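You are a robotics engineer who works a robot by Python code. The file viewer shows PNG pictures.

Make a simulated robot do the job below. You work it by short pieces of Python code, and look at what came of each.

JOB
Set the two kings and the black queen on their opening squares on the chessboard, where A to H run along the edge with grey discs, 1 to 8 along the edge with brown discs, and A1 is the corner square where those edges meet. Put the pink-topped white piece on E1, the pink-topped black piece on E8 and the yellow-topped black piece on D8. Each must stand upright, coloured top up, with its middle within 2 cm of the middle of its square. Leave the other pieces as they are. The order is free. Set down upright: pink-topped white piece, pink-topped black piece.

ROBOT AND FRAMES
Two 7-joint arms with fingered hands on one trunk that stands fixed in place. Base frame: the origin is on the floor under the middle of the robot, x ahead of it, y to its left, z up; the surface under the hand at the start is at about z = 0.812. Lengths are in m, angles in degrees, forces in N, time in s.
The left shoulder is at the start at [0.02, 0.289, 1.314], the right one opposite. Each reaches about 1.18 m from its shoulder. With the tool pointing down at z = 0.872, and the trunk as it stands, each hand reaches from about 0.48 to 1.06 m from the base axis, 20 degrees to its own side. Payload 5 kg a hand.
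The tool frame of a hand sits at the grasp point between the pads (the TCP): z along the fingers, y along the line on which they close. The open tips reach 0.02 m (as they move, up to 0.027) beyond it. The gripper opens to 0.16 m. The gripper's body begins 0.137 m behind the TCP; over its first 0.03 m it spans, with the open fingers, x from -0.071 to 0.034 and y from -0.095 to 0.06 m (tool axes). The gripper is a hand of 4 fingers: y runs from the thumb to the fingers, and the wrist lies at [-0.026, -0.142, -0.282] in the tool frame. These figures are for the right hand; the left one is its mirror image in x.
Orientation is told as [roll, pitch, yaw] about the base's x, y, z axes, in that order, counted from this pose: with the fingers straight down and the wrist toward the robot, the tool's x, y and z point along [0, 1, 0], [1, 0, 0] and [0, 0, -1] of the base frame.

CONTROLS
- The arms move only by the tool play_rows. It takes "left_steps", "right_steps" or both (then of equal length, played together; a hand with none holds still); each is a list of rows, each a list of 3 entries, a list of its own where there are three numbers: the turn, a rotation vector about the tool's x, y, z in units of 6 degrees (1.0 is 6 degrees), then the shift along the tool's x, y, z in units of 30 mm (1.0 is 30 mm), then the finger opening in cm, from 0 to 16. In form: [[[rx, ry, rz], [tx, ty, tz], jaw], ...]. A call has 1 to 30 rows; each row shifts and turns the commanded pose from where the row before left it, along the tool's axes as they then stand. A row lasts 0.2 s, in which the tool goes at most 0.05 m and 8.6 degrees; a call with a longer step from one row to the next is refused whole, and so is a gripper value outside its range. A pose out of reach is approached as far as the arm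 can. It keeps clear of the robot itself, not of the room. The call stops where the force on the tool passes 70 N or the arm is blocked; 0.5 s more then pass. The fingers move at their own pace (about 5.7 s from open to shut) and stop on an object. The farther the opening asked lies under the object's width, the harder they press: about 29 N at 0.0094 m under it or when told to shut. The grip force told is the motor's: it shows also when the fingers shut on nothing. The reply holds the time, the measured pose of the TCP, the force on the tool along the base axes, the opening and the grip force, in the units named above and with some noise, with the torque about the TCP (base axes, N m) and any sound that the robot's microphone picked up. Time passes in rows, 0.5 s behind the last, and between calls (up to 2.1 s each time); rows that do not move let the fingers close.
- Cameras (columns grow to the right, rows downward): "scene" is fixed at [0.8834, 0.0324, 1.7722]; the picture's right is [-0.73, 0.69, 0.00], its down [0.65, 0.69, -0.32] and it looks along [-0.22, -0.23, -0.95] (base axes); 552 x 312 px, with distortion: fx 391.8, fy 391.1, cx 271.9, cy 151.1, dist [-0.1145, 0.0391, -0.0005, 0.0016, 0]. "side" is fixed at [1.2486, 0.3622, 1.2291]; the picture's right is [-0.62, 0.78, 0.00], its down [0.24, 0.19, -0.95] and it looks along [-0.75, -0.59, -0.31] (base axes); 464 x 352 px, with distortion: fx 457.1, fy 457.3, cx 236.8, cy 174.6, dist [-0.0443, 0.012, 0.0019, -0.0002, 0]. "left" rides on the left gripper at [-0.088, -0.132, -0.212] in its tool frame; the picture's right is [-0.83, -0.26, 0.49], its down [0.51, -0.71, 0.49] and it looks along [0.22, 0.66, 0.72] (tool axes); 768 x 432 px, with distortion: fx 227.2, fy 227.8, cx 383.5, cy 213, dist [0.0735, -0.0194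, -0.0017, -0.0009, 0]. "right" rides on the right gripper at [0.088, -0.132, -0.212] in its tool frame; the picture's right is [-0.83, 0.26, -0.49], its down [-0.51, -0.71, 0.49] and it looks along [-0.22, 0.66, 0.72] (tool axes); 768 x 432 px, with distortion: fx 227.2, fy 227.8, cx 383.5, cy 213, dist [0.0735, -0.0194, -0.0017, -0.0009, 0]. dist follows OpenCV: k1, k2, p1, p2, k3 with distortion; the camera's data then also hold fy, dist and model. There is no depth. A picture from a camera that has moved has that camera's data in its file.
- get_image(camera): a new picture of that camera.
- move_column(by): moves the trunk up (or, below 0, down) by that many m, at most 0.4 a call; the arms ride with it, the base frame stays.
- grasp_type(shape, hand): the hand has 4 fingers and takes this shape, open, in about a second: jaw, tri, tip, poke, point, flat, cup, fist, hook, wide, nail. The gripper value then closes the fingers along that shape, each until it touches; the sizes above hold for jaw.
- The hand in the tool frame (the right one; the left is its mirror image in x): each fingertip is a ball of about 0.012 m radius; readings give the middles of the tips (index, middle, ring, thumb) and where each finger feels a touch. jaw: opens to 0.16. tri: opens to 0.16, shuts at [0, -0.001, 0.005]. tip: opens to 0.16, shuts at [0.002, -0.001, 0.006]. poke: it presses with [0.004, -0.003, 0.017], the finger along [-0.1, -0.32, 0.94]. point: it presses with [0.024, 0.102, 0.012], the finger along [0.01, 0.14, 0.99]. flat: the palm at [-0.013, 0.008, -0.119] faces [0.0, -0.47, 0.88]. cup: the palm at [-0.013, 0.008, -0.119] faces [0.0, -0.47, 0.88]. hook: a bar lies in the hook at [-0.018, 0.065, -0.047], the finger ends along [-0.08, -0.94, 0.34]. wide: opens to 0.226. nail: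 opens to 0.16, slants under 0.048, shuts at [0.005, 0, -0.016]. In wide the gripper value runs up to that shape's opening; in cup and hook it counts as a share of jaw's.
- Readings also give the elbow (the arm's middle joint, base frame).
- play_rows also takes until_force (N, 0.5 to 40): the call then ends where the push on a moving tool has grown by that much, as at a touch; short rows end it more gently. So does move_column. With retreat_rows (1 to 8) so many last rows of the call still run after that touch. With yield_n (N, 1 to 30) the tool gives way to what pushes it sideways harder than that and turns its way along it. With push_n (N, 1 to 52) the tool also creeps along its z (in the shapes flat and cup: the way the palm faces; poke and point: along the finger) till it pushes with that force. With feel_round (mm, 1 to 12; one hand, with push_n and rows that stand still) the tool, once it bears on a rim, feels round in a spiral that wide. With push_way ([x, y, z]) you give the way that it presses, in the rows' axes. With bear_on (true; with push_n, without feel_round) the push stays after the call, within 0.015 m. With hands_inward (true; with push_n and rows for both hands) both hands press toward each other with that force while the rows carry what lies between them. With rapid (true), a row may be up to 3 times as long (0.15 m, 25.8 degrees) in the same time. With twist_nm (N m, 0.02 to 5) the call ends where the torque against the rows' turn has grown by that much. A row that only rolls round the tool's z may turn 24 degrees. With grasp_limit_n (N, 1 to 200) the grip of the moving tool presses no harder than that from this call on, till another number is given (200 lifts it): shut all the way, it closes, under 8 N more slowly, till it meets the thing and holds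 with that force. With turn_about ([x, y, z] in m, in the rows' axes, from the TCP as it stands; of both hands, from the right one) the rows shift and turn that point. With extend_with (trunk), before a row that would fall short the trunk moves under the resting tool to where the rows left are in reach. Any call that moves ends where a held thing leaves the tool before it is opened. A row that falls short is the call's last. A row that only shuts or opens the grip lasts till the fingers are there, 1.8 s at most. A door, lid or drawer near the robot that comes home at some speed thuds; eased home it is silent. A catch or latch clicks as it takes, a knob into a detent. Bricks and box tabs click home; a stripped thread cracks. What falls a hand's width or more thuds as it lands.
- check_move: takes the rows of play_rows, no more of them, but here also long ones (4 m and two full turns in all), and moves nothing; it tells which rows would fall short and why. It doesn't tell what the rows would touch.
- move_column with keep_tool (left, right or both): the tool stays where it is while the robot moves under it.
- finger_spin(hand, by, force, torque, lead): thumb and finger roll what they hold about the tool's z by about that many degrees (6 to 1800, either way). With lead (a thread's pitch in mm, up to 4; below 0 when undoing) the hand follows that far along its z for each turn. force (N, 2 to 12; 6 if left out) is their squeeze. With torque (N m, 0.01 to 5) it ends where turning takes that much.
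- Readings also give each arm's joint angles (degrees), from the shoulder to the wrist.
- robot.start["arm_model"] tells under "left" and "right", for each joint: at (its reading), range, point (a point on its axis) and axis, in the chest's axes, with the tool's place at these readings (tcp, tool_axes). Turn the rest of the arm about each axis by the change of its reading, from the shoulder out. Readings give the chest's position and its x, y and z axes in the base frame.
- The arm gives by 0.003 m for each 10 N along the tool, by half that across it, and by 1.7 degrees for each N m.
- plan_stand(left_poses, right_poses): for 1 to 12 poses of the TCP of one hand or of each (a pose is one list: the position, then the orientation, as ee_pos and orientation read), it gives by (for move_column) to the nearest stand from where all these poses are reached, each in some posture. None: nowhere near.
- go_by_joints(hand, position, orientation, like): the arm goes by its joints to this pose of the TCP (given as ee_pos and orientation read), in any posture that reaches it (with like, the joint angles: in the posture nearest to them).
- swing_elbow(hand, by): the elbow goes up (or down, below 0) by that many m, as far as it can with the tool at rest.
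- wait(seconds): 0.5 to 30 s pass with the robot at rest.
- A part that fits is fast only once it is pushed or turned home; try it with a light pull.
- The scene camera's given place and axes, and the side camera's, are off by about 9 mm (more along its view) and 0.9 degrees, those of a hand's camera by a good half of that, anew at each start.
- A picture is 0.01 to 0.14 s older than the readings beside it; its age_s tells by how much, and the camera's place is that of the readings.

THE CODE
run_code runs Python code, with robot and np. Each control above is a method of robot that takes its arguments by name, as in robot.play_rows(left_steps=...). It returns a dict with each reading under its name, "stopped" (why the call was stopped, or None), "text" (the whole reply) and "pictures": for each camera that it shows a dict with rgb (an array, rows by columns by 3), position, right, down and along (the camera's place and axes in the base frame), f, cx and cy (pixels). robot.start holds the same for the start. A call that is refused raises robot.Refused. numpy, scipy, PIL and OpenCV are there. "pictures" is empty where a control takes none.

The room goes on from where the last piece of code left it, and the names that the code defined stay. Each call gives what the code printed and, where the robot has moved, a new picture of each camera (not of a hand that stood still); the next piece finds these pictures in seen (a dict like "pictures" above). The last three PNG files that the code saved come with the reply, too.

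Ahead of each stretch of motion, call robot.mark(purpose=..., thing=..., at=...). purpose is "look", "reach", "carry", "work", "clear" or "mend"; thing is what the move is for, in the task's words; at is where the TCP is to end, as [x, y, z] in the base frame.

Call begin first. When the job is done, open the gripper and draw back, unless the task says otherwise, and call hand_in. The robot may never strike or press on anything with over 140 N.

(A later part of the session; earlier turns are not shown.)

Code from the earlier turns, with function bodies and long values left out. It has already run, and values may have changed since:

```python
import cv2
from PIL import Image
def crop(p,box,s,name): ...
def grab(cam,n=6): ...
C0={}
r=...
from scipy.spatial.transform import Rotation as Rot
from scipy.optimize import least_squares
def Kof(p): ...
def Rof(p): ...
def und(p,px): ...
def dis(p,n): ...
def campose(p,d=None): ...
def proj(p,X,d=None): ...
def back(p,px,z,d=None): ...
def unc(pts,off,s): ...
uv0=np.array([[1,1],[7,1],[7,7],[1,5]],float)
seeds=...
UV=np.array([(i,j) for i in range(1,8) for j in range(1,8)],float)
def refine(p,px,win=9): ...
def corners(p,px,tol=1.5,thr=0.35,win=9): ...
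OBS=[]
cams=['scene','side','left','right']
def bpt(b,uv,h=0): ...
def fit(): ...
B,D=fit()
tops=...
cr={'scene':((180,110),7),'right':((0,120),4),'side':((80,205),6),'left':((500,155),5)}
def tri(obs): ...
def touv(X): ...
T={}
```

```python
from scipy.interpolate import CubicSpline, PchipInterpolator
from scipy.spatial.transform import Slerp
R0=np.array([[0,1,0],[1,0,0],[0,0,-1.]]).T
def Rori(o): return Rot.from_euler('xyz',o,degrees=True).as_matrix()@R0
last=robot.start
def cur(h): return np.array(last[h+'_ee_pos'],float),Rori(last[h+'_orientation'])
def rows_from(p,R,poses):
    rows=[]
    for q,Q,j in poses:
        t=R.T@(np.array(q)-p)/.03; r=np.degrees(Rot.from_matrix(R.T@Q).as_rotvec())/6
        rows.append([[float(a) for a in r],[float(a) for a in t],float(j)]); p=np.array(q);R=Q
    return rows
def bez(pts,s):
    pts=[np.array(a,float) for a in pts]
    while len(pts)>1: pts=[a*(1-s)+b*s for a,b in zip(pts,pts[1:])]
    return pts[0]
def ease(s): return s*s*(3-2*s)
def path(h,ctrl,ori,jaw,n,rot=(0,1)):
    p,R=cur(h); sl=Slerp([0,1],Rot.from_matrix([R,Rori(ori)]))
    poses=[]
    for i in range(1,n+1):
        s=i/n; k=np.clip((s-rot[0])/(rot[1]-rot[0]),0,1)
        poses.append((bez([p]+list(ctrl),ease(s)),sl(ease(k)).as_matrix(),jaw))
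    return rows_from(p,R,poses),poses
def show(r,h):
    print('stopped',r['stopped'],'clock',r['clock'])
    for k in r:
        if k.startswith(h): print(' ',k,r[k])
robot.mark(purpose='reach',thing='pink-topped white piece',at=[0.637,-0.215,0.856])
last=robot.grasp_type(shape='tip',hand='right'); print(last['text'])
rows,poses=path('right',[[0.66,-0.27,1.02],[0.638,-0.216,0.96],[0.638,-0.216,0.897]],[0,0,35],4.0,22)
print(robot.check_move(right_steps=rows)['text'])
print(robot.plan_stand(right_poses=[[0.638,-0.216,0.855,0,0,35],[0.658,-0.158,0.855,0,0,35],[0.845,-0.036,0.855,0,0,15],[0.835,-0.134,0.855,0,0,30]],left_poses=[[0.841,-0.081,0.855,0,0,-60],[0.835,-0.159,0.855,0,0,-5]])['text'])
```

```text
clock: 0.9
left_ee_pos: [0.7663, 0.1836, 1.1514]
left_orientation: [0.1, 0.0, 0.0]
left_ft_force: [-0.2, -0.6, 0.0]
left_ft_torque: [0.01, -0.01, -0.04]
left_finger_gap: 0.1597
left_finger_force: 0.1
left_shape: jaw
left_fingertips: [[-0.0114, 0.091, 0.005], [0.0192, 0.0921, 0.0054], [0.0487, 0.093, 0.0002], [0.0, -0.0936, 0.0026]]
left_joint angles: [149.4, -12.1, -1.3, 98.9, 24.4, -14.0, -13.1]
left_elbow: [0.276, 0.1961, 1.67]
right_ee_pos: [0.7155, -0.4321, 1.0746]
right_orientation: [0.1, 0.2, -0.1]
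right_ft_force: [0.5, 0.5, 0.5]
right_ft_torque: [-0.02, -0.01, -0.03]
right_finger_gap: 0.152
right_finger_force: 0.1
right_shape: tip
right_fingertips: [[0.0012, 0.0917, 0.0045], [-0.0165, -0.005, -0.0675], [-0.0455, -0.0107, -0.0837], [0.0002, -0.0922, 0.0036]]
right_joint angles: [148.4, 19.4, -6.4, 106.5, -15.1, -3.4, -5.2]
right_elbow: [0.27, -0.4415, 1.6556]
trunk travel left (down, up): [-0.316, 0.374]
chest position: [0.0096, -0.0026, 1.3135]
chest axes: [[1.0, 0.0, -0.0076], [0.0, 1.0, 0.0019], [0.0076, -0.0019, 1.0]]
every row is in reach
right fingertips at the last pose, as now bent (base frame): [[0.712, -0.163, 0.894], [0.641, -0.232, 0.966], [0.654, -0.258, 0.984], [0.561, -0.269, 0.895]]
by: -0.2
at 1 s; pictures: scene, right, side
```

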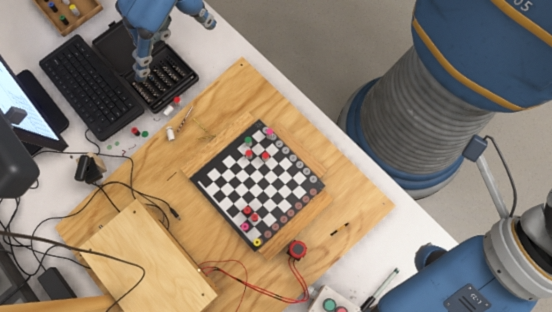

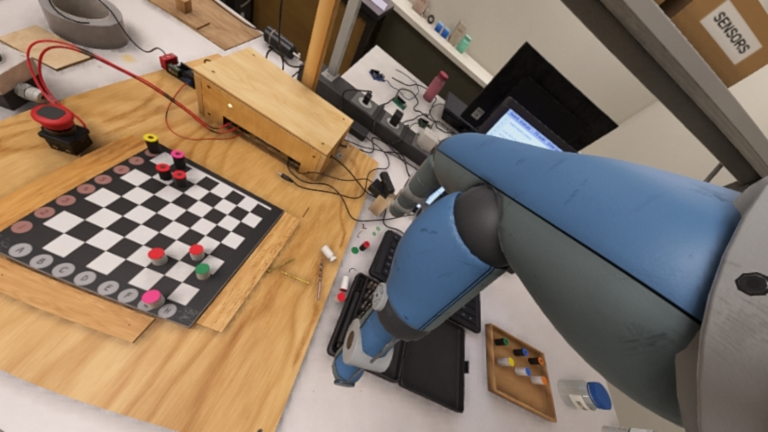

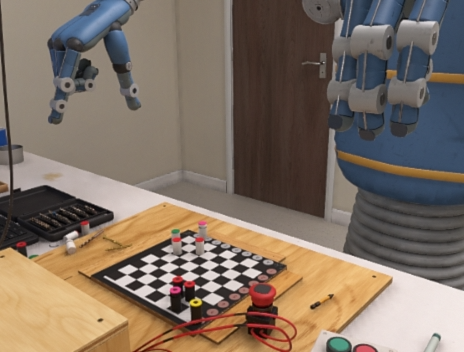

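```python
pos=dict(WK=[0.637,-0.215,0.855],E1=[0.658,-0.158,0.855],BQ=[0.845,-0.036,0.855],D8=[0.835,-0.134,0.855],BK=[0.841,-0.081,0.855],E8=[0.835,-0.159,0.855])
for h,names,yaws in [('right',['WK','E1','BQ','D8','BK','E8'],[-70,-60,-45,-20,0,15,35,60,90,110,120]),('left',['BQ','D8','BK','E8'],[-80,-60,-45,-30,-15,0,20])]:
    for n in names:
        print(h,n,[(y,robot.plan_stand(**{h+'_poses':[pos[n]+[0,0,y]]}).get('by')) for y in yaws])
```

```text
right WK [(-70, 0.0), (-60, 0.0), (-45, 0.0), (-20, 0.0), (0, 0.0), (15, 0.0), (35, 0.0), (60, 0.0), (90, 0.0), (110, -0.1), (120, -0.1)]
right E1 [(-70, 0.0), (-60, 0.0), (-45, 0.0), (-20, 0.0), (0, 0.0), (15, 0.0), (35, 0.0), (60, 0.0), (90, 0.0), (110, -0.1), (120, -0.1)]
right BQ [(-70, None), (-60, -0.2), (-45, -0.1), (-20, -0.1), (0, -0.1), (15, -0.1), (35, -0.1), (60, -0.1), (90, None), (110, None), (120, None)]
right D8 [(-70, -0.1), (-60, -0.1), (-45, -0.1), (-20, -0.1), (0, -0.1), (15, -0.1), (35, -0.1), (60, -0.1), (90, None), (110, None), (120, None)]
right BK [(-70, -0.2), (-60, -0.1), (-45, -0.1), (-20, -0.1), (0, -0.1), (15, -0.1), (35, -0.1), (60, -0.1), (90, None), (110, None), (120, None)]
right E8 [(-70, -0.1), (-60, -0.1), (-45, -0.1), (-20, -0.1), (0, -0.1), (15, -0.1), (35, -0.1), (60, -0.1), (90, None), (110, None), (120, None)]
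left BQ [(-80, None), (-60, -0.1), (-45, -0.1), (-30, -0.1), (-15, -0.1), (0, -0.1), (20, -0.1)]
left D8 [(-80, None), (-60, -0.2), (-45, -0.1), (-30, -0.1), (-15, -0.1), (0, -0.1), (20, -0.1)]
left BK [(-80, None), (-60, -0.1), (-45, -0.1), (-30, -0.1), (-15, -0.1), (0, -0.1), (20, -0.1)]
left E8 [(-80, None), (-60, None), (-45, -0.1), (-30, -0.1), (-15, -0.1), (0, -0.1), (20, None)]
at 11 s; pictures: scene, side
```

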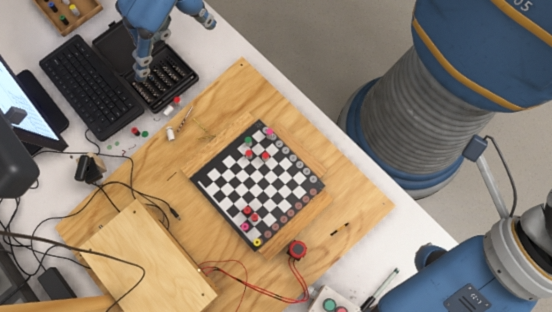

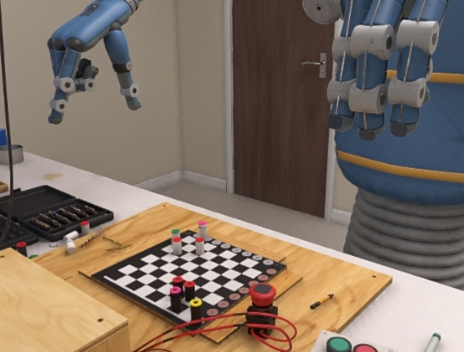

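```python
def up(n,dz=.05): return np.array(pos[n])+[0,0,dz]
seq=[(up('WK'),35),(pos['WK'],35),(up('E1'),40),(pos['E1'],40),(up('E1'),40),(up('BQ'),20),(pos['BQ'],20),(up('D8'),30),(pos['D8'],30),(up('D8'),30),(up('BK'),-55),(pos['BK'],-55),(up('E8'),-5),(pos['E8'],-5)]
rows=rows_from(*cur('right'),[(p,Rori([0,0,y]),4) for p,y in seq])
r=robot.check_move(right_steps=rows); print(r['text'])
seq=[(up('BK'),-60),(pos['BK'],-60),(up('E8'),-10),(pos['E8'],-10)]
rows=rows_from(*cur('left'),[(p,Rori([0,0,y]),4) for p,y in seq])
r=robot.check_move(left_steps=rows); print(r['text'])
```

```text
every row is in reach
right fingertips at the last pose, as now bent (base frame): [[0.925, -0.166, 0.853], [0.827, -0.174, 0.93], [0.818, -0.202, 0.944], [0.742, -0.15, 0.853]]
every row is in reach
left fingertips at the last pose, as now bent (base frame): [[0.922, -0.186, 0.852], [0.929, -0.156, 0.851], [0.935, -0.128, 0.857], [0.743, -0.143, 0.854]]
at 14 s; pictures: scene, side
```

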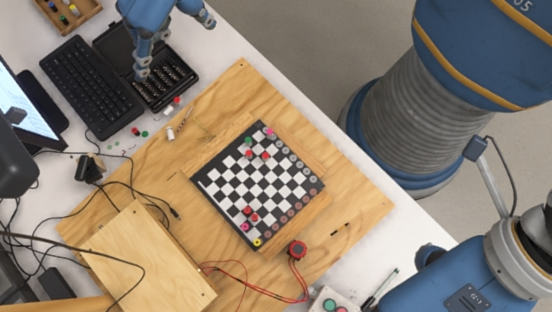

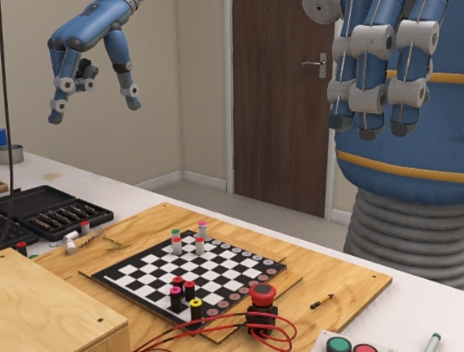

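```python
robot.mark(purpose='reach',thing='pink-topped white piece',at=[0.637,-0.215,0.856])
rows,poses=path('right',[[0.66,-0.27,1.03],[0.6375,-0.216,0.97],[0.6375,-0.216,0.895]],[0,0,35],3.6,23)
last=robot.play_rows(right_steps=rows); print(last['text'])
```

```text
clock: 19.5
left_ee_pos: [0.7665, 0.1836, 1.1513]
left_orientation: [0.1, 0.0, 0.0]
left_ft_force: [1.0, -0.5, 0.2]
left_ft_torque: [0.01, -0.03, -0.01]
left_finger_gap: 0.1597
left_finger_force: 0.2
left_shape: jaw
left_fingertips: [[-0.0114, 0.091, 0.005], [0.0192, 0.0921, 0.0054], [0.0487, 0.093, 0.0002], [0.0, -0.0936, 0.0026]]
left_joint angles: [149.4, -12.2, -1.3, 98.8, 24.5, -14.1, -13.0]
left_elbow: [0.2709, 0.1939, 1.6736]
right_ee_pos: [0.6358, -0.2141, 0.8967]
right_orientation: [-0.1, -0.1, 35.1]
right_ft_force: [0.5, 0.1, 1.0]
right_ft_torque: [-0.01, 0.02, -0.01]
right_finger_gap: 0.0322
right_finger_force: 0.1
right_shape: tip
right_fingertips: [[0.0025, 0.0301, 0.0074], [-0.0158, -0.0068, -0.0735], [-0.0455, -0.0102, -0.086], [0.0, -0.033, 0.0045]]
right_joint angles: [128.6, 18.5, 10.0, 114.7, -30.6, 14.6, -16.7]
right_elbow: [0.3736, -0.4257, 1.5548]
right joints allow a turn about the tool's z of: [60.0, -190.0]
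trunk travel left (down, up): [-0.316, 0.374]
chest position: [0.0108, -0.0004, 1.3136]
chest axes: [[1.0, 0.0, -0.0078], [0.0, 1.0, 0.0011], [0.0078, -0.0011, 1.0]]
at 20 s; pictures: scene, right, side
```

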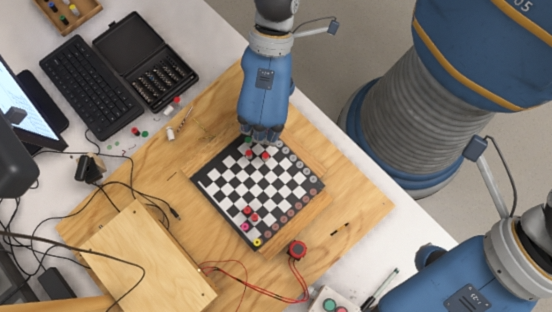

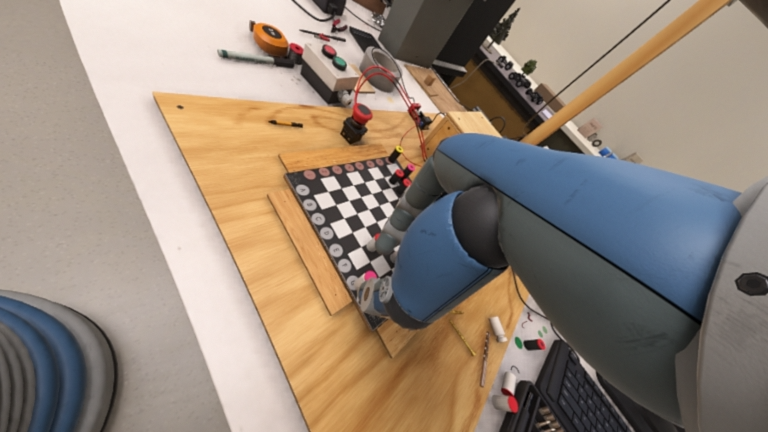

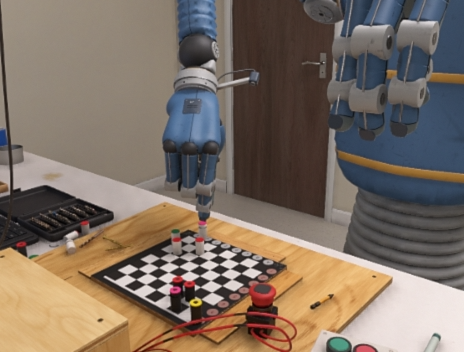

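```python
def tipsW(h,r=None):
    r=r or last
    p=np.array(r[h+'_ee_pos']);R=Rori(r[h+'_orientation'])
    return (p+np.array(r[h+'_fingertips'])@R.T)[[0,3]]
def overlay(p,c,box,s,name,balls=(),pts=()):
    im=np.array(Image.fromarray(p['rgb']).crop(box).resize(((box[2]-box[0])*s,(box[3]-box[1])*s),Image.BICUBIC))
    R,t=campose(p,D[c])
    f=lambda q:tuple(int(round(a)) for a in (q-box[:2]+.5)*s-.5)
    for X in balls:
        v=(X-t)/np.linalg.norm(X-t); a=np.cross(v,[0,0,1]);a/=np.linalg.norm(a);b=np.cross(v,a)
        th=np.linspace(0,2*np.pi,40)[:,None]
        q=proj(p,X+.012*(np.cos(th)*a+np.sin(th)*b),D[c])
        cv2.polylines(im,[np.array([f(k) for k in q])],True,(0,255,0),1)
    for X in pts: cv2.drawMarker(im,f(proj(p,X,D[c])[0]),(0,255,255),cv2.MARKER_CROSS,14,1)
    Image.fromarray(im).save(name)
def addobs(c,p):
    uv,q=corners(p,proj(p,bpt(B,UV),D[c]),tol=2.5); print('corners',len(uv),'mean off',(q-proj(p,bpt(B,uv),D[c])).mean(0)); OBS.append((c,p,uv,q))
def retri():
    for k,v in tops.items():
        X,e=tri([(C0[c],D[c],unc([q],*cr[c])) for c,q in v.items()]); T[k]=X
        print(k,X.round(4),end='; ')
    print()
pr,_=grab('right',4); ps,_=grab('side',4)
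addobs('right',pr); B,D=fit(); retri()
print(tipsW('right'))
overlay(pr,'right',(310,200,440,330),9,'a.png',tipsW('right'),[T['WK'],T['R2']])
overlay(ps,'side',(150,130,250,260),9,'b.png',tipsW('right'),[T['WK']])
```

```text
corners 5 mean off [0.76067886 1.07361843]
b [ 0.7527 -0.1432  0.8248 -0.0018  0.0253  0.0254] sd [0.0016 0.0016 0.0027 0.0024 0.0001 0.0001] rms 0.19625784703038157
scene [  0.7   2.5 -10.9] [-0.87  0.73 -0.65]
side [-1.5  0.8 -5.7] [ 0.16 -0.31 -0.05]
left [-0.1 -1.3  3.4] [ 0.27 -0.33  0.23]
right [-2.3 -2.8  3. ] [ 0.6   0.5  -0.04]
WK [ 0.6421 -0.213   0.8592]; BK [ 0.8474 -0.0783  0.8593]; BQ [ 0.851  -0.0329  0.8585]; G [ 0.6965 -0.234   0.8555]; R1 [ 0.7183 -0.2081  0.8534]; R2 [ 0.6918 -0.1747  0.8535]; b1 [ 0.8168 -0.1048  0.8537]; b2 [ 0.815  -0.0806  0.8535]; 
[[ 0.65900676 -0.19475013  0.88934819]
 [ 0.60881204 -0.23307705  0.89214242]]
at 20 s; pictures: a.png, b.png
```

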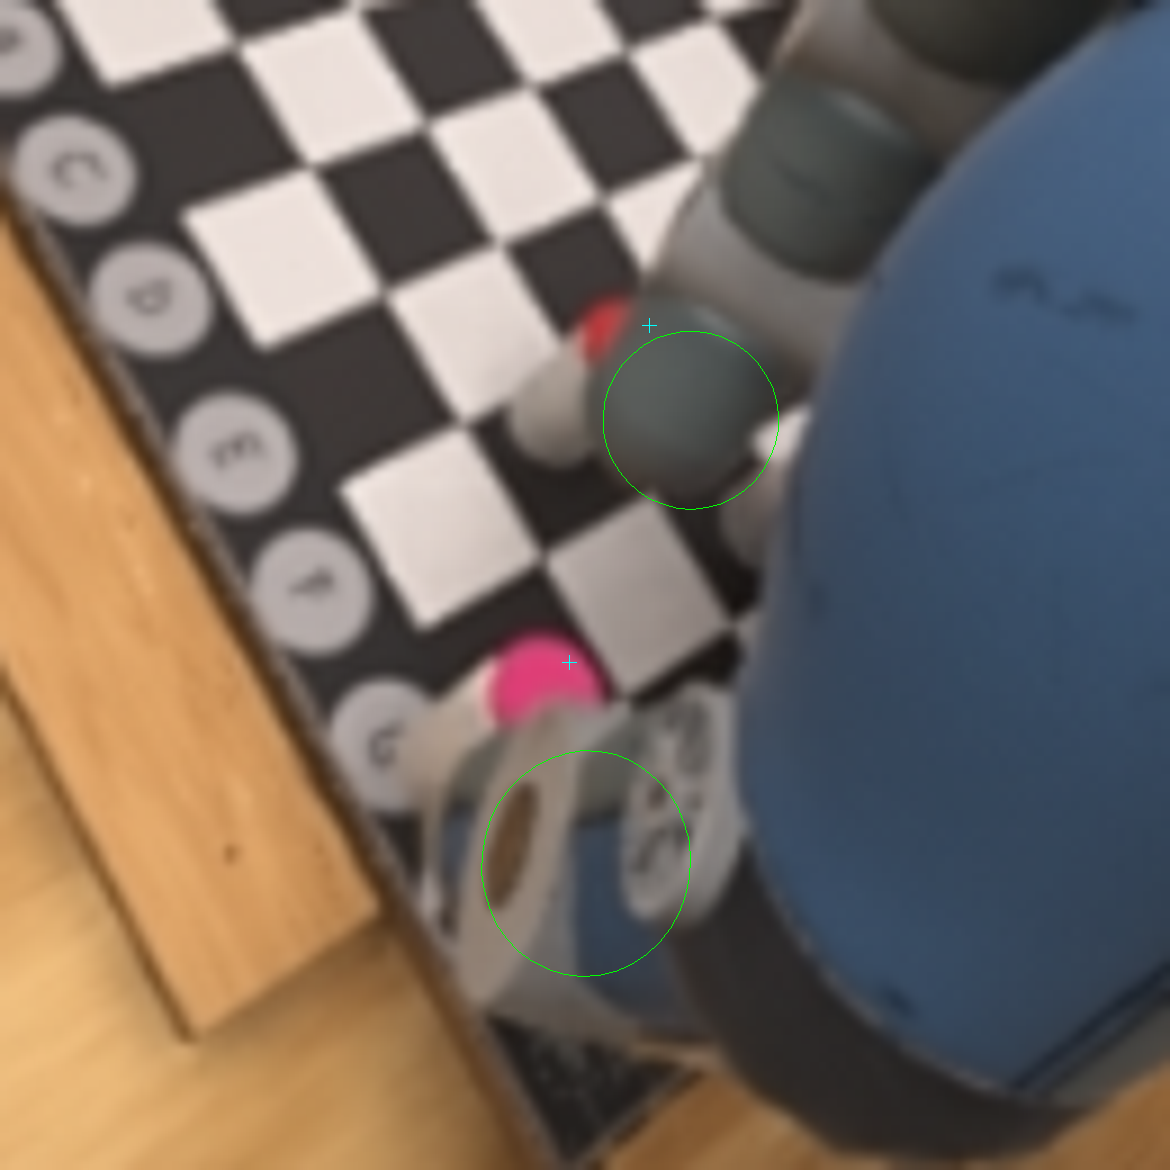

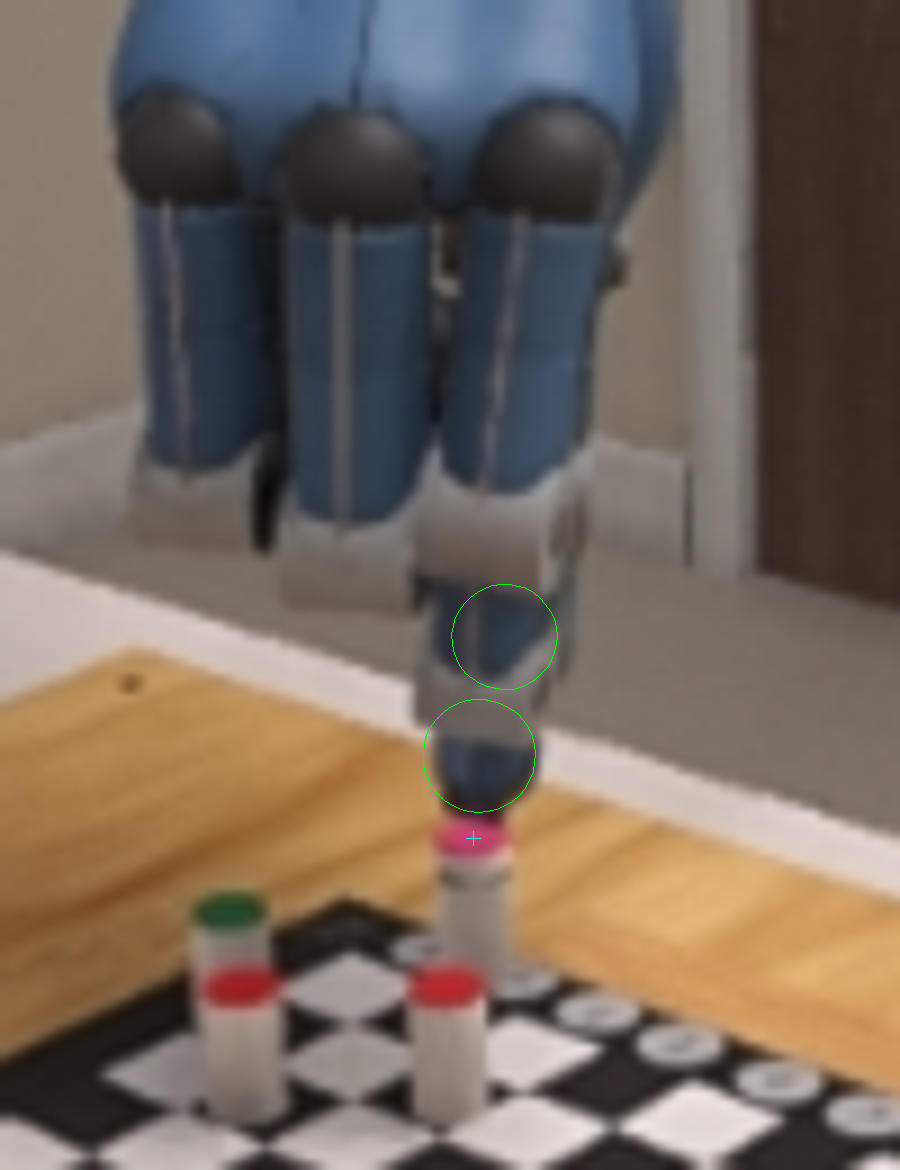

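```python
OBS.pop(); B,D=fit()
def quality(p,H,uv):
    g=cv2.cvtColor(p['rgb'],cv2.COLOR_RGB2GRAY).astype(np.float32); out=[]
    for u in uv:
        v=[]
        for rr in (.15,.3):
            q=dis(p,cv2.perspectiveTransform((u+rr*np.array([[1,1],[-1,-1],[1,-1],[-1,1.]]))[None],H)[0])
            if q.min()<1 or q[:,0].max()>g.shape[1]-2 or q[:,1].max()>g.shape[0]-2: v.append(-1);continue
            a=np.array([cv2.getRectSubPix(g,(1,1),tuple(map(float,k)))[0,0] for k in q])
            dk,wh=(a[:2],a[2:]) if int(u.sum())%2==0 else (a[2:],a[:2])
            v.append(wh.min()-dk.max())
        out.append(min(v))
    return np.array(out)
def corners2(p,uvs,pxs):
    H,_=cv2.findHomography(np.array(uvs,float),und(p,pxs))
    for it in range(3):
        px=dis(p,cv2.perspectiveTransform(UV[None],H)[0])
        q,ins=refine(p,px,10)
        ok=ins&(quality(p,H,UV)>55)&(np.linalg.norm(q-px,axis=1)<(1.5 if it<2 else .5))
        H,_=cv2.findHomography(UV[ok],und(p,q[ok]))
    return UV[ok],q[ok]
uvs=[(4,1),(5,1),(6,1),(3,1),(2,1),(4,2),(3,2),(3,0),(6,0),(4,3)]
pxs=unc([(385,295),(465,425),(545,556),(310,168),(236,45),(500,247),(425,125),(180,213),(422,632),(603,200)],(310,200),9)
uv,q=corners2(pr,uvs,pxs); print(len(uv),(q-proj(pr,bpt(B,uv),D['right'])).mean(0))
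OBS.append(('right',pr,uv,q))
EXTRA=[]  # (cam, pic, X, px, sigma)
def fit(sp=.0007,sr=.0015):
    hand=[k for k,o in enumerate(OBS) if o[0] in('left','right')]
    def res(x):
        b=x[:6]; r=[]
        for k,(c,p,uv,q) in enumerate(OBS):
            i=cams.index(c); d=x[6+6*i:12+6*i]
            if k in hand: j=hand.index(k); d=d+x[30+6*j:36+6*j]
            r.append((proj(p,bpt(b,uv),d)-q).ravel()/0.2)
        for c,p,X,px,sg in EXTRA:
            i=cams.index(c); r.append((proj(p,X,x[6+6*i:12+6*i])-px).ravel()/sg)
        for i,c in enumerate(cams):
            k=1 if i<2 else .55
            d=x[6+6*i:12+6*i]; r.append(d/(k*np.array([.005,.005,.008,.009,.009,.009])))
        r.append((x[30:].reshape(-1,6)/np.array([sp]*3+[sr]*3)).ravel())
        return np.concatenate(r)
    s=least_squares(res,np.r_[.75,-.1,.82,0,.025,.025,np.zeros(24+6*len(hand))],x_scale=.01)
    cov=np.linalg.inv(s.jac.T@s.jac); n=sum(2*len(o[2]) for o in OBS)
    print('b',s.x[:6].round(4),'sd',np.sqrt(np.diag(cov))[:6].round(4),'rms',np.sqrt(np.mean(s.fun[:n]**2))*.2)
    D={c:s.x[6+6*i:12+6*i] for i,c in enumerate(cams)}
    for c in cams: print(c,(D[c][:3]*1000).round(1),np.degrees(D[c][3:]).round(2))
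    for e in s.x[30:].reshape(-1,6): print('  per-image',(e[:3]*1000).round(1),np.degrees(e[3:]).round(2))
    return s.x[:6],D
B,D=fit(); retri()
overlay(pr,'right',(310,200,440,330),9,'a.png',tipsW('right'),[T['WK'],T['R2']])
overlay(ps,'side',(180,185,230,250),16,'b.png',tipsW('right'),[T['WK']])
p,R=cur('right'); print(R.T@(pr['position']-p), R.T@Rof(pr))
p=np.array(robot.start['right_ee_pos']);R=Rori(robot.start['right_orientation']); print(R.T@(C0['right']['position']-p), R.T@Rof(C0['right']))
```

```text
b [ 0.7464 -0.1457  0.8266 -0.0049  0.0253  0.0253] sd [0.0024 0.002  0.0039 0.0028 0.0002 0.0002] rms 0.10182543549909896
scene [ 3.7  0.7 -8.4] [-0.62  0.73 -0.47]
side [ 0.2 -2.1  1.5] [ 0.17 -0.27  0.09]
left [1.4 1.1 1.7] [0.32 0.06 0.29]
right [ 1.  -1.   2.3] [ 0.18  0.05 -0.04]
20 [-0.1142695   2.94144272]
b [ 0.7497 -0.1484  0.8243 -0.0012  0.0253  0.0254] sd [0.0019 0.0016 0.0029 0.0026 0.0001 0.0001] rms 0.10160527416550257
scene [ 2.3  0.1 -8.6] [-0.69  0.55 -0.65]
side [-0.9 -0.4 -0.1] [ 0.16 -0.5   0.03]
left [ 3.1 -0.5  3.5] [ 0.24 -0.01  0.08]
right [ 4.3 -2.1  6.7] [ 0.24 -0.05 -0.17]
  per-image [ 0.4  0.5 -0.2] [-0.01 -0.01 -0.06]
  per-image [ 0.2 -0.   0.1] [ 0.02 -0.    0.01]
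  per-image [-0.1 -0.6  0.4] [0.03 0.01 0.04]
WK [ 0.6405 -0.2179  0.8594]; BK [ 0.8444 -0.0832  0.8589]; BQ [ 0.848  -0.0378  0.858 ]; G [ 0.6942 -0.2391  0.8556]; R1 [ 0.7159 -0.2131  0.8534]; R2 [ 0.6894 -0.1798  0.8534]; b1 [ 0.814  -0.1097  0.8533]; b2 [ 0.8122 -0.0855  0.8531]; 
[ 0.08520068 -0.13199451 -0.21317973] [[-0.83390224 -0.50678883 -0.21856837]
 [ 0.25933496 -0.70937985  0.65538203]
 [-0.48718829  0.48984213  0.72298151]]
[ 0.08777396 -0.13234899 -0.21418645] [[-0.83437674 -0.50604337 -0.21848469]
 [ 0.25785219 -0.70868937  0.65671275]
 [-0.48716291  0.49160909  0.72179831]]
at 20 s; pictures: a.png, b.png
```

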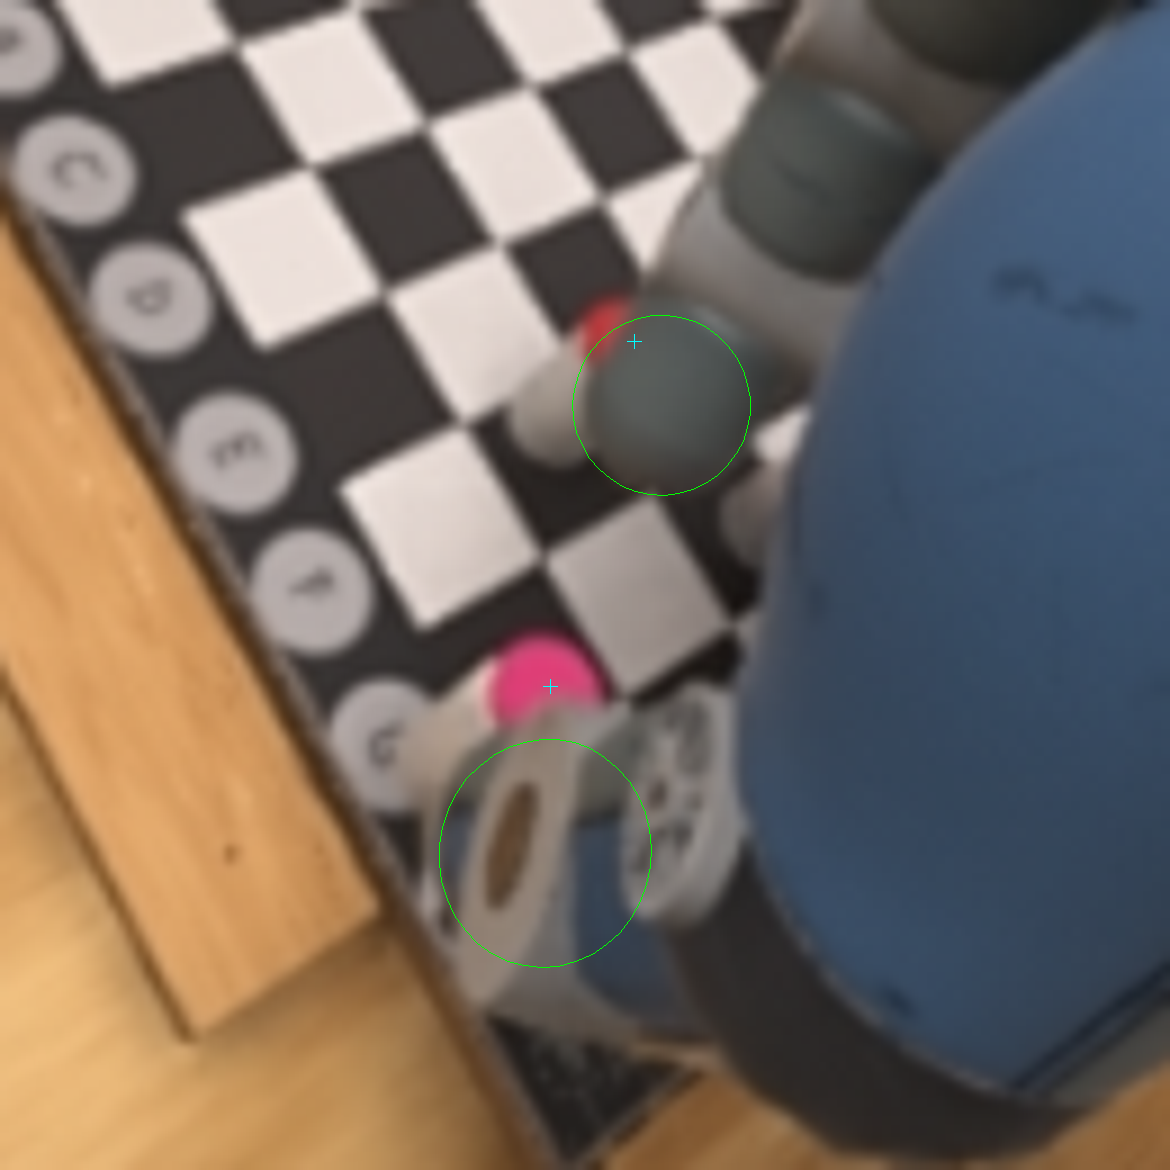

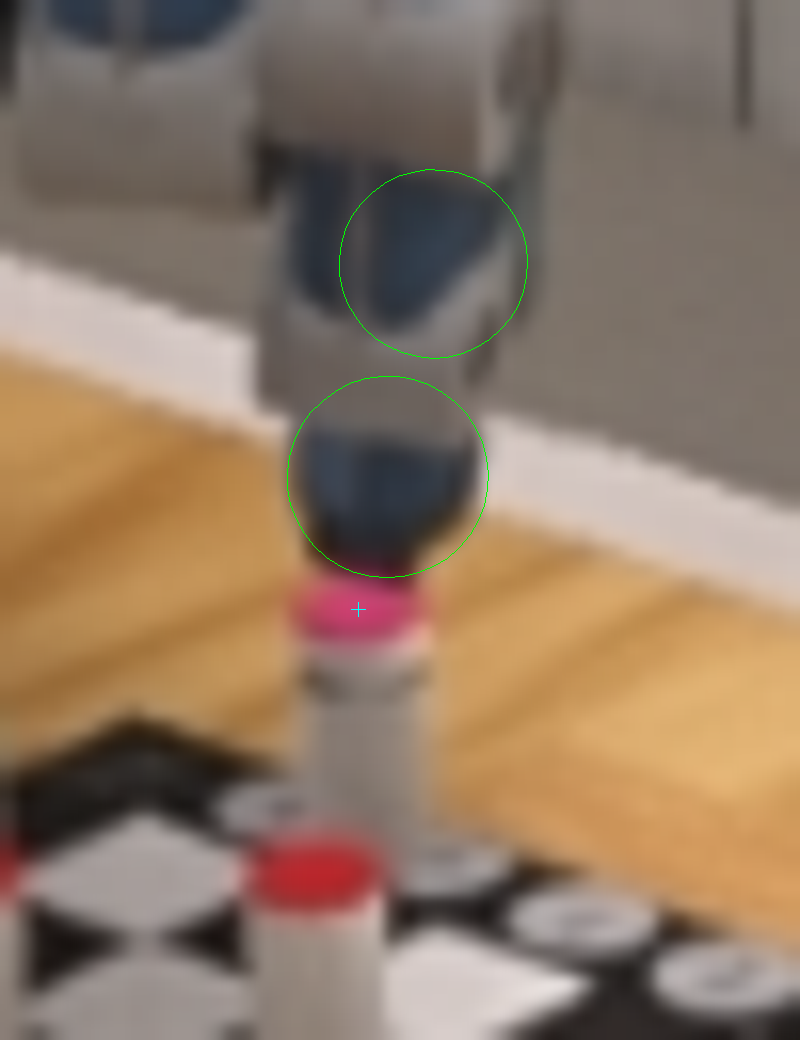

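```python
p_=np.array(robot.start['right_ee_pos']);R_=Rori([0.1,0.15,-0.03])
CAMOFF={'right':(np.array([0.0878,-0.1323,-0.2137]),R_.T@Rof(C0['right']))}
def tcp_from(p,h):
    o,Rc=CAMOFF[h]; R=Rof(p)@Rc.T; return np.array(p['position'])-R@o,R
def tipsW(h,p):
    t,R=tcp_from(p,h); return (t+np.array(last[h+'_fingertips'])@R.T)[[0,3]]
print(tcp_from(pr,'right')[0],Rot.from_matrix(tcp_from(pr,'right')[1]@R0.T).as_euler('xyz',degrees=True))
tw=tipsW('right',pr)
EXTRA.append(('side',ps,tw[0],unc([(382,477)],(180,185),16),np.array([.7,1.2])))
EXTRA.append(('right',pr,tw[0],unc([(671,410)],(310,200),9),1.0))
B,D=fit(); retri()
CMD={'right':(np.array([0.6375,-0.216,0.895]),Rori([0,0,35]))}
CMD['right']=tcp_from(pr,'right')
def cur(h): return CMD[h] if h in CMD else (np.array(last[h+'_ee_pos'],float),Rori(last[h+'_orientation']))
PIN={'right':np.array([0.0015,-0.0012,0.006]),'left':np.array([-0.0015,-0.0012,0.006])}
def tcp_for(h,X,yaw): return np.array(X)-Rori([0,0,yaw])@PIN[h]
def go(h,ctrl,yaw,jaw,n,rot=(0,1),**kw):
    global last
    rows,poses=path(h,ctrl,[0,0,yaw],jaw,n,rot)
    last=robot.play_rows(**{h+'_steps':rows},**kw)
    if last['stopped']: CMD.pop(h,None)
    else: CMD[h]=(poses[-1][0],poses[-1][1])
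    show(last,h)
g=tcp_for('right',T['WK']-[0,0,.013],35); print(g)
robot.mark(purpose='reach',thing='pink-topped white piece',at=g.round(4).tolist())
go('right',[g+[0,0,.03],g],35,3.6,7)
pr2,_=grab('right',3); ps2,_=grab('side',3); print(tcp_from(pr2,'right')[0])
overlay(pr2,'right',(310,200,440,330),9,'a.png',tipsW('right',pr2),[T['WK'],T['R2']])
overlay(ps2,'side',(180,195,230,260),16,'b.png',tipsW('right',pr2),[T['WK']])
```

```text
[ 0.63742549 -0.21629533  0.89609041] [-1.37596293e-01 -3.41721001e-02  3.51041367e+01]
b [ 0.7505 -0.1494  0.8237 -0.0016  0.0253  0.0254] sd [0.0013 0.001  0.0017 0.0025 0.0001 0.0001] rms 0.10157276799424293
scene [ 1.8  0.1 -8.5] [-0.7   0.52 -0.62]
side [-2.2  0.1 -0.4] [ 0.15 -0.48  0.04]
left [ 3.6 -1.1  4.1] [0.26 0.   0.09]
right [ 4.9 -1.5  7.4] [ 0.24 -0.03 -0.15]
  per-image [ 0.4  0.3 -0.1] [ 0.   -0.01 -0.05]
  per-image [ 0.2 -0.1  0.1] [0.02 0.   0.01]
  per-image [-0.1 -0.5  0.3] [0.02 0.01 0.04]
WK [ 0.6409 -0.2188  0.8587]; BK [ 0.8452 -0.0841  0.8582]; BQ [ 0.8488 -0.0387  0.8573]; G [ 0.6948 -0.24    0.8548]; R1 [ 0.7165 -0.2141  0.8526]; R2 [ 0.69   -0.1807  0.8527]; b1 [ 0.8147 -0.1106  0.8527]; b2 [ 0.8129 -0.0863  0.8524]; 
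[ 0.64274892 -0.21938219  0.85166731]
stopped None clock 21.3
  right_ee_pos [0.6421, -0.2181, 0.8534]
  right_orientation [0.0, 0.0, 35.1]
  right_ft_force [-0.2, 0.8, 0.1]
  right_ft_torque [0.02, -0.02, 0.02]
  right_finger_gap 0.0322
  right_finger_force 0.1
  right_shape tip
  right_fingertips [[0.0025, 0.0301, 0.0074], [-0.0158, -0.0068, -0.0735], [-0.0455, -0.0102, -0.086], [0.0, -0.033, 0.0045]]
  right_joint angles [122.9, 18.4, 10.2, 111.7, -31.3, 17.1, -17.4]
  right_elbow [0.3965, -0.4255, 1.5202]
  right joints allow a turn about the tool's z of [70.0, -190.0]
[ 0.64168852 -0.21742476  0.85238005]
at 21 s; pictures: scene, right, side, a.png, b.png
```

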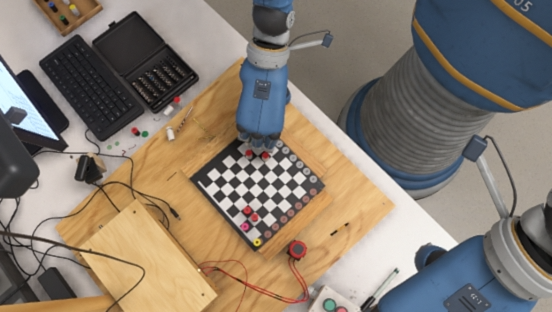

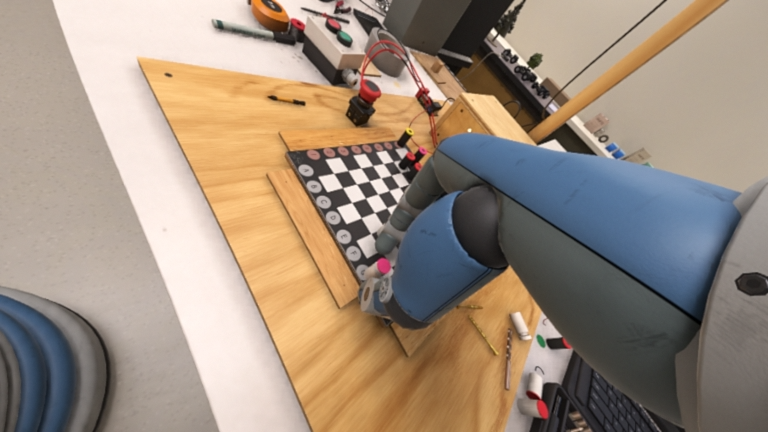

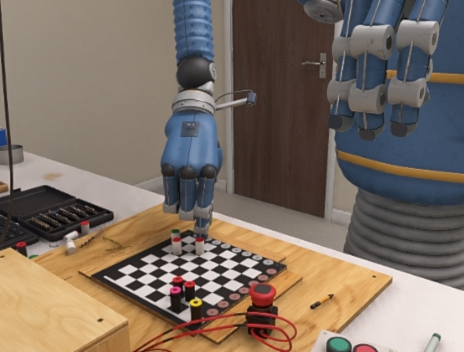

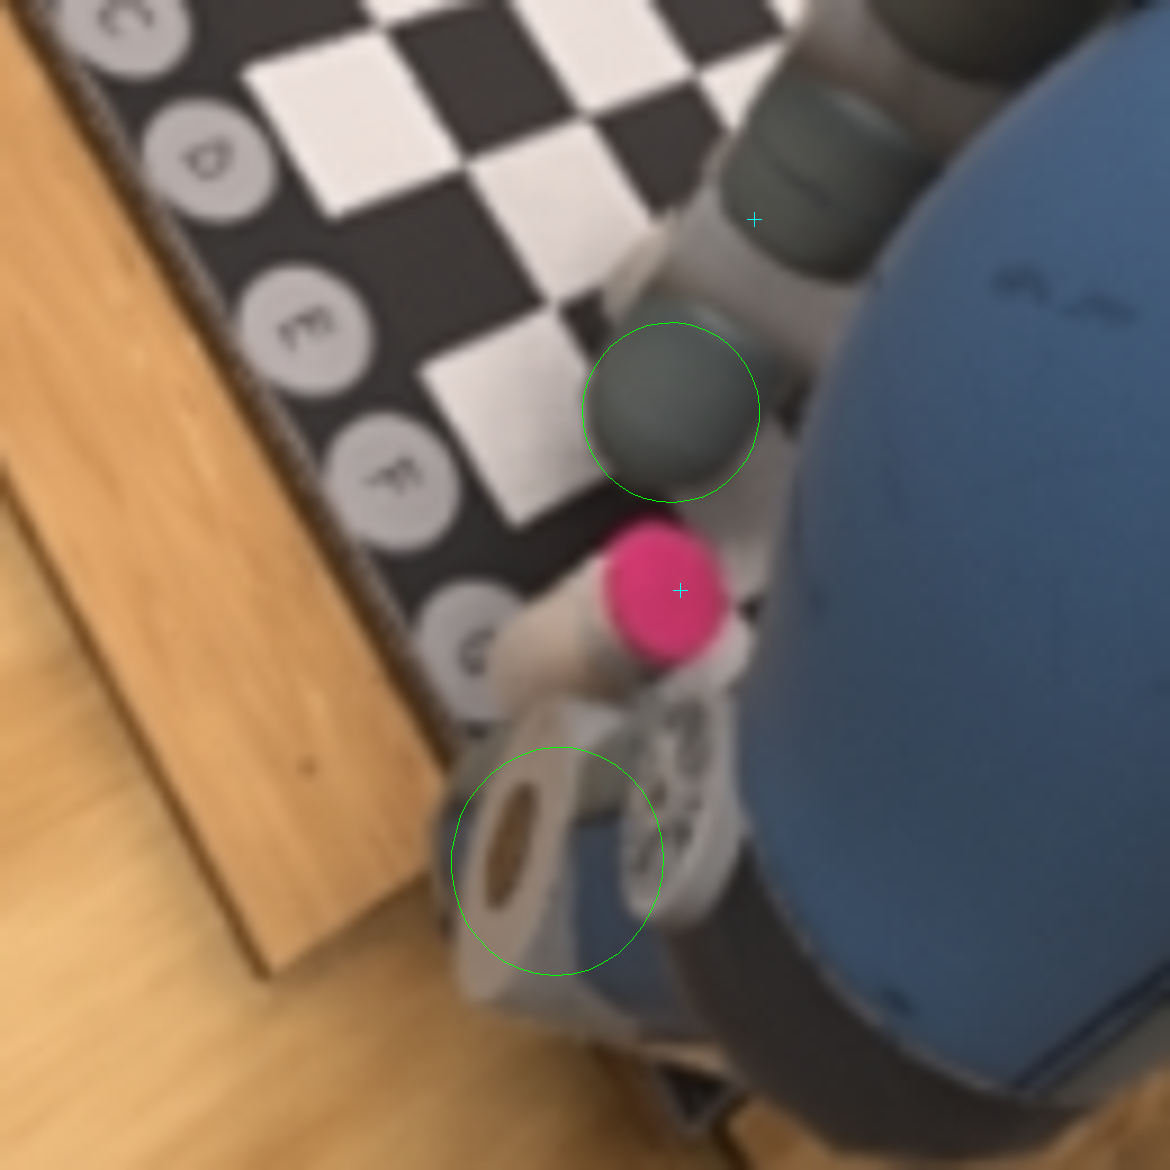

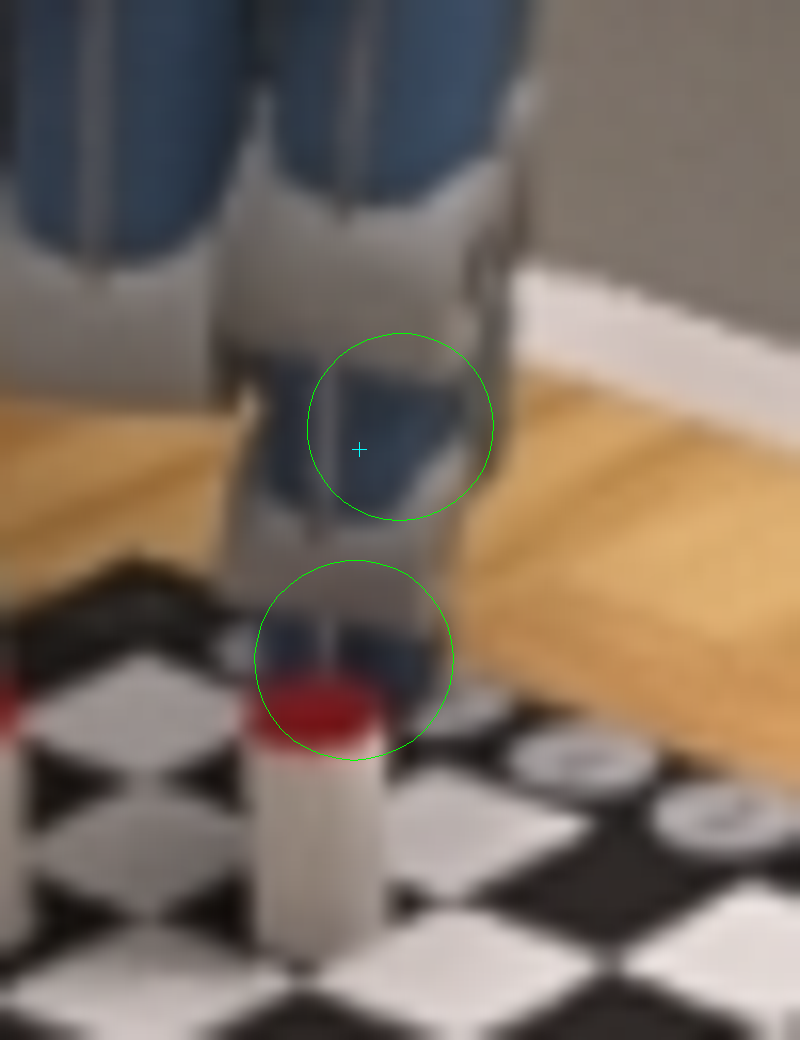

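```python
def blob(p,px,col,rad=14):
    x,y=int(px[0]),int(px[1]); S=4
    sub=cv2.resize(p['rgb'][y-rad:y+rad,x-rad:x+rad],None,fx=S,fy=S,interpolation=cv2.INTER_CUBIC)
    hsv=cv2.cvtColor(sub,cv2.COLOR_RGB2HSV).astype(int)
    m={'pink':(hsv[...,0]>155)&(hsv[...,0]<174)&(hsv[...,1]>110)&(hsv[...,2]>110),'yellow':(hsv[...,0]>21)&(hsv[...,0]<35)&(hsv[...,1]>130)&(hsv[...,2]>120)}[col].astype(np.uint8)
    cs,_=cv2.findContours(m,cv2.RETR_EXTERNAL,cv2.CHAIN_APPROX_NONE); c=cv2.convexHull(max(cs,key=cv2.contourArea)); M=cv2.moments(c)
    return (np.array([M['m10'],M['m01']])/M['m00']+.5)/S-.5+[x-rad,y-rad]
q=blob(pr2,(383,265),'pink'); t,R=tcp_from(pr2,'right'); print(q,R.T@(back(pr2,q,T['WK'][2],D['right'])[0]-t))
Z=[[0,0,0],[0,0,0]]
last=robot.play_rows(right_steps=[Z+[0.0]]*2,grasp_limit_n=8); show(last,'right')
pr3,_=grab('right',3); ps3,_=grab('side',3); print(tcp_from(pr3,'right')[0])
overlay(pr3,'right',(310,200,440,330),9,'a.png',tipsW('right',pr3),[T['WK'],T['R2']])
```

```text
[383.47108632 265.16325895] [ 0.00114077 -0.0025299  -0.00628194]
stopped None clock 23.1
  right_ee_pos [0.6424, -0.2183, 0.8531]
  right_orientation [-0.1, 0.0, 35.1]
  right_ft_force [0.4, -1.0, 0.5]
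  right_mean force [0.04, 0.18, 0.28]
  right_ft_torque [-0.02, 0.0, -0.03]
  right_finger_gap 0.0095
  right_finger_force 7.8
  right_shape tip
  right_fingertips [[0.0029, 0.0157, 0.0065], [-0.0149, -0.0058, -0.0846], [-0.0452, -0.0103, -0.0982], [-0.0002, -0.0198, 0.0041]]
  right_touch [[-0.0001, 0.0075, 0.0073], None, None, [-0.0007, -0.0093, 0.0048]]
  right_joint angles [122.9, 18.4, 10.2, 111.7, -31.3, 17.1, -17.4]
  right_elbow [0.3969, -0.4228, 1.5166]
  right joints allow a turn about the tool's z of [70.0, -190.0]
[ 0.64216448 -0.21775939  0.85213349]
at 23 s; pictures: scene, right, side, a.png
```

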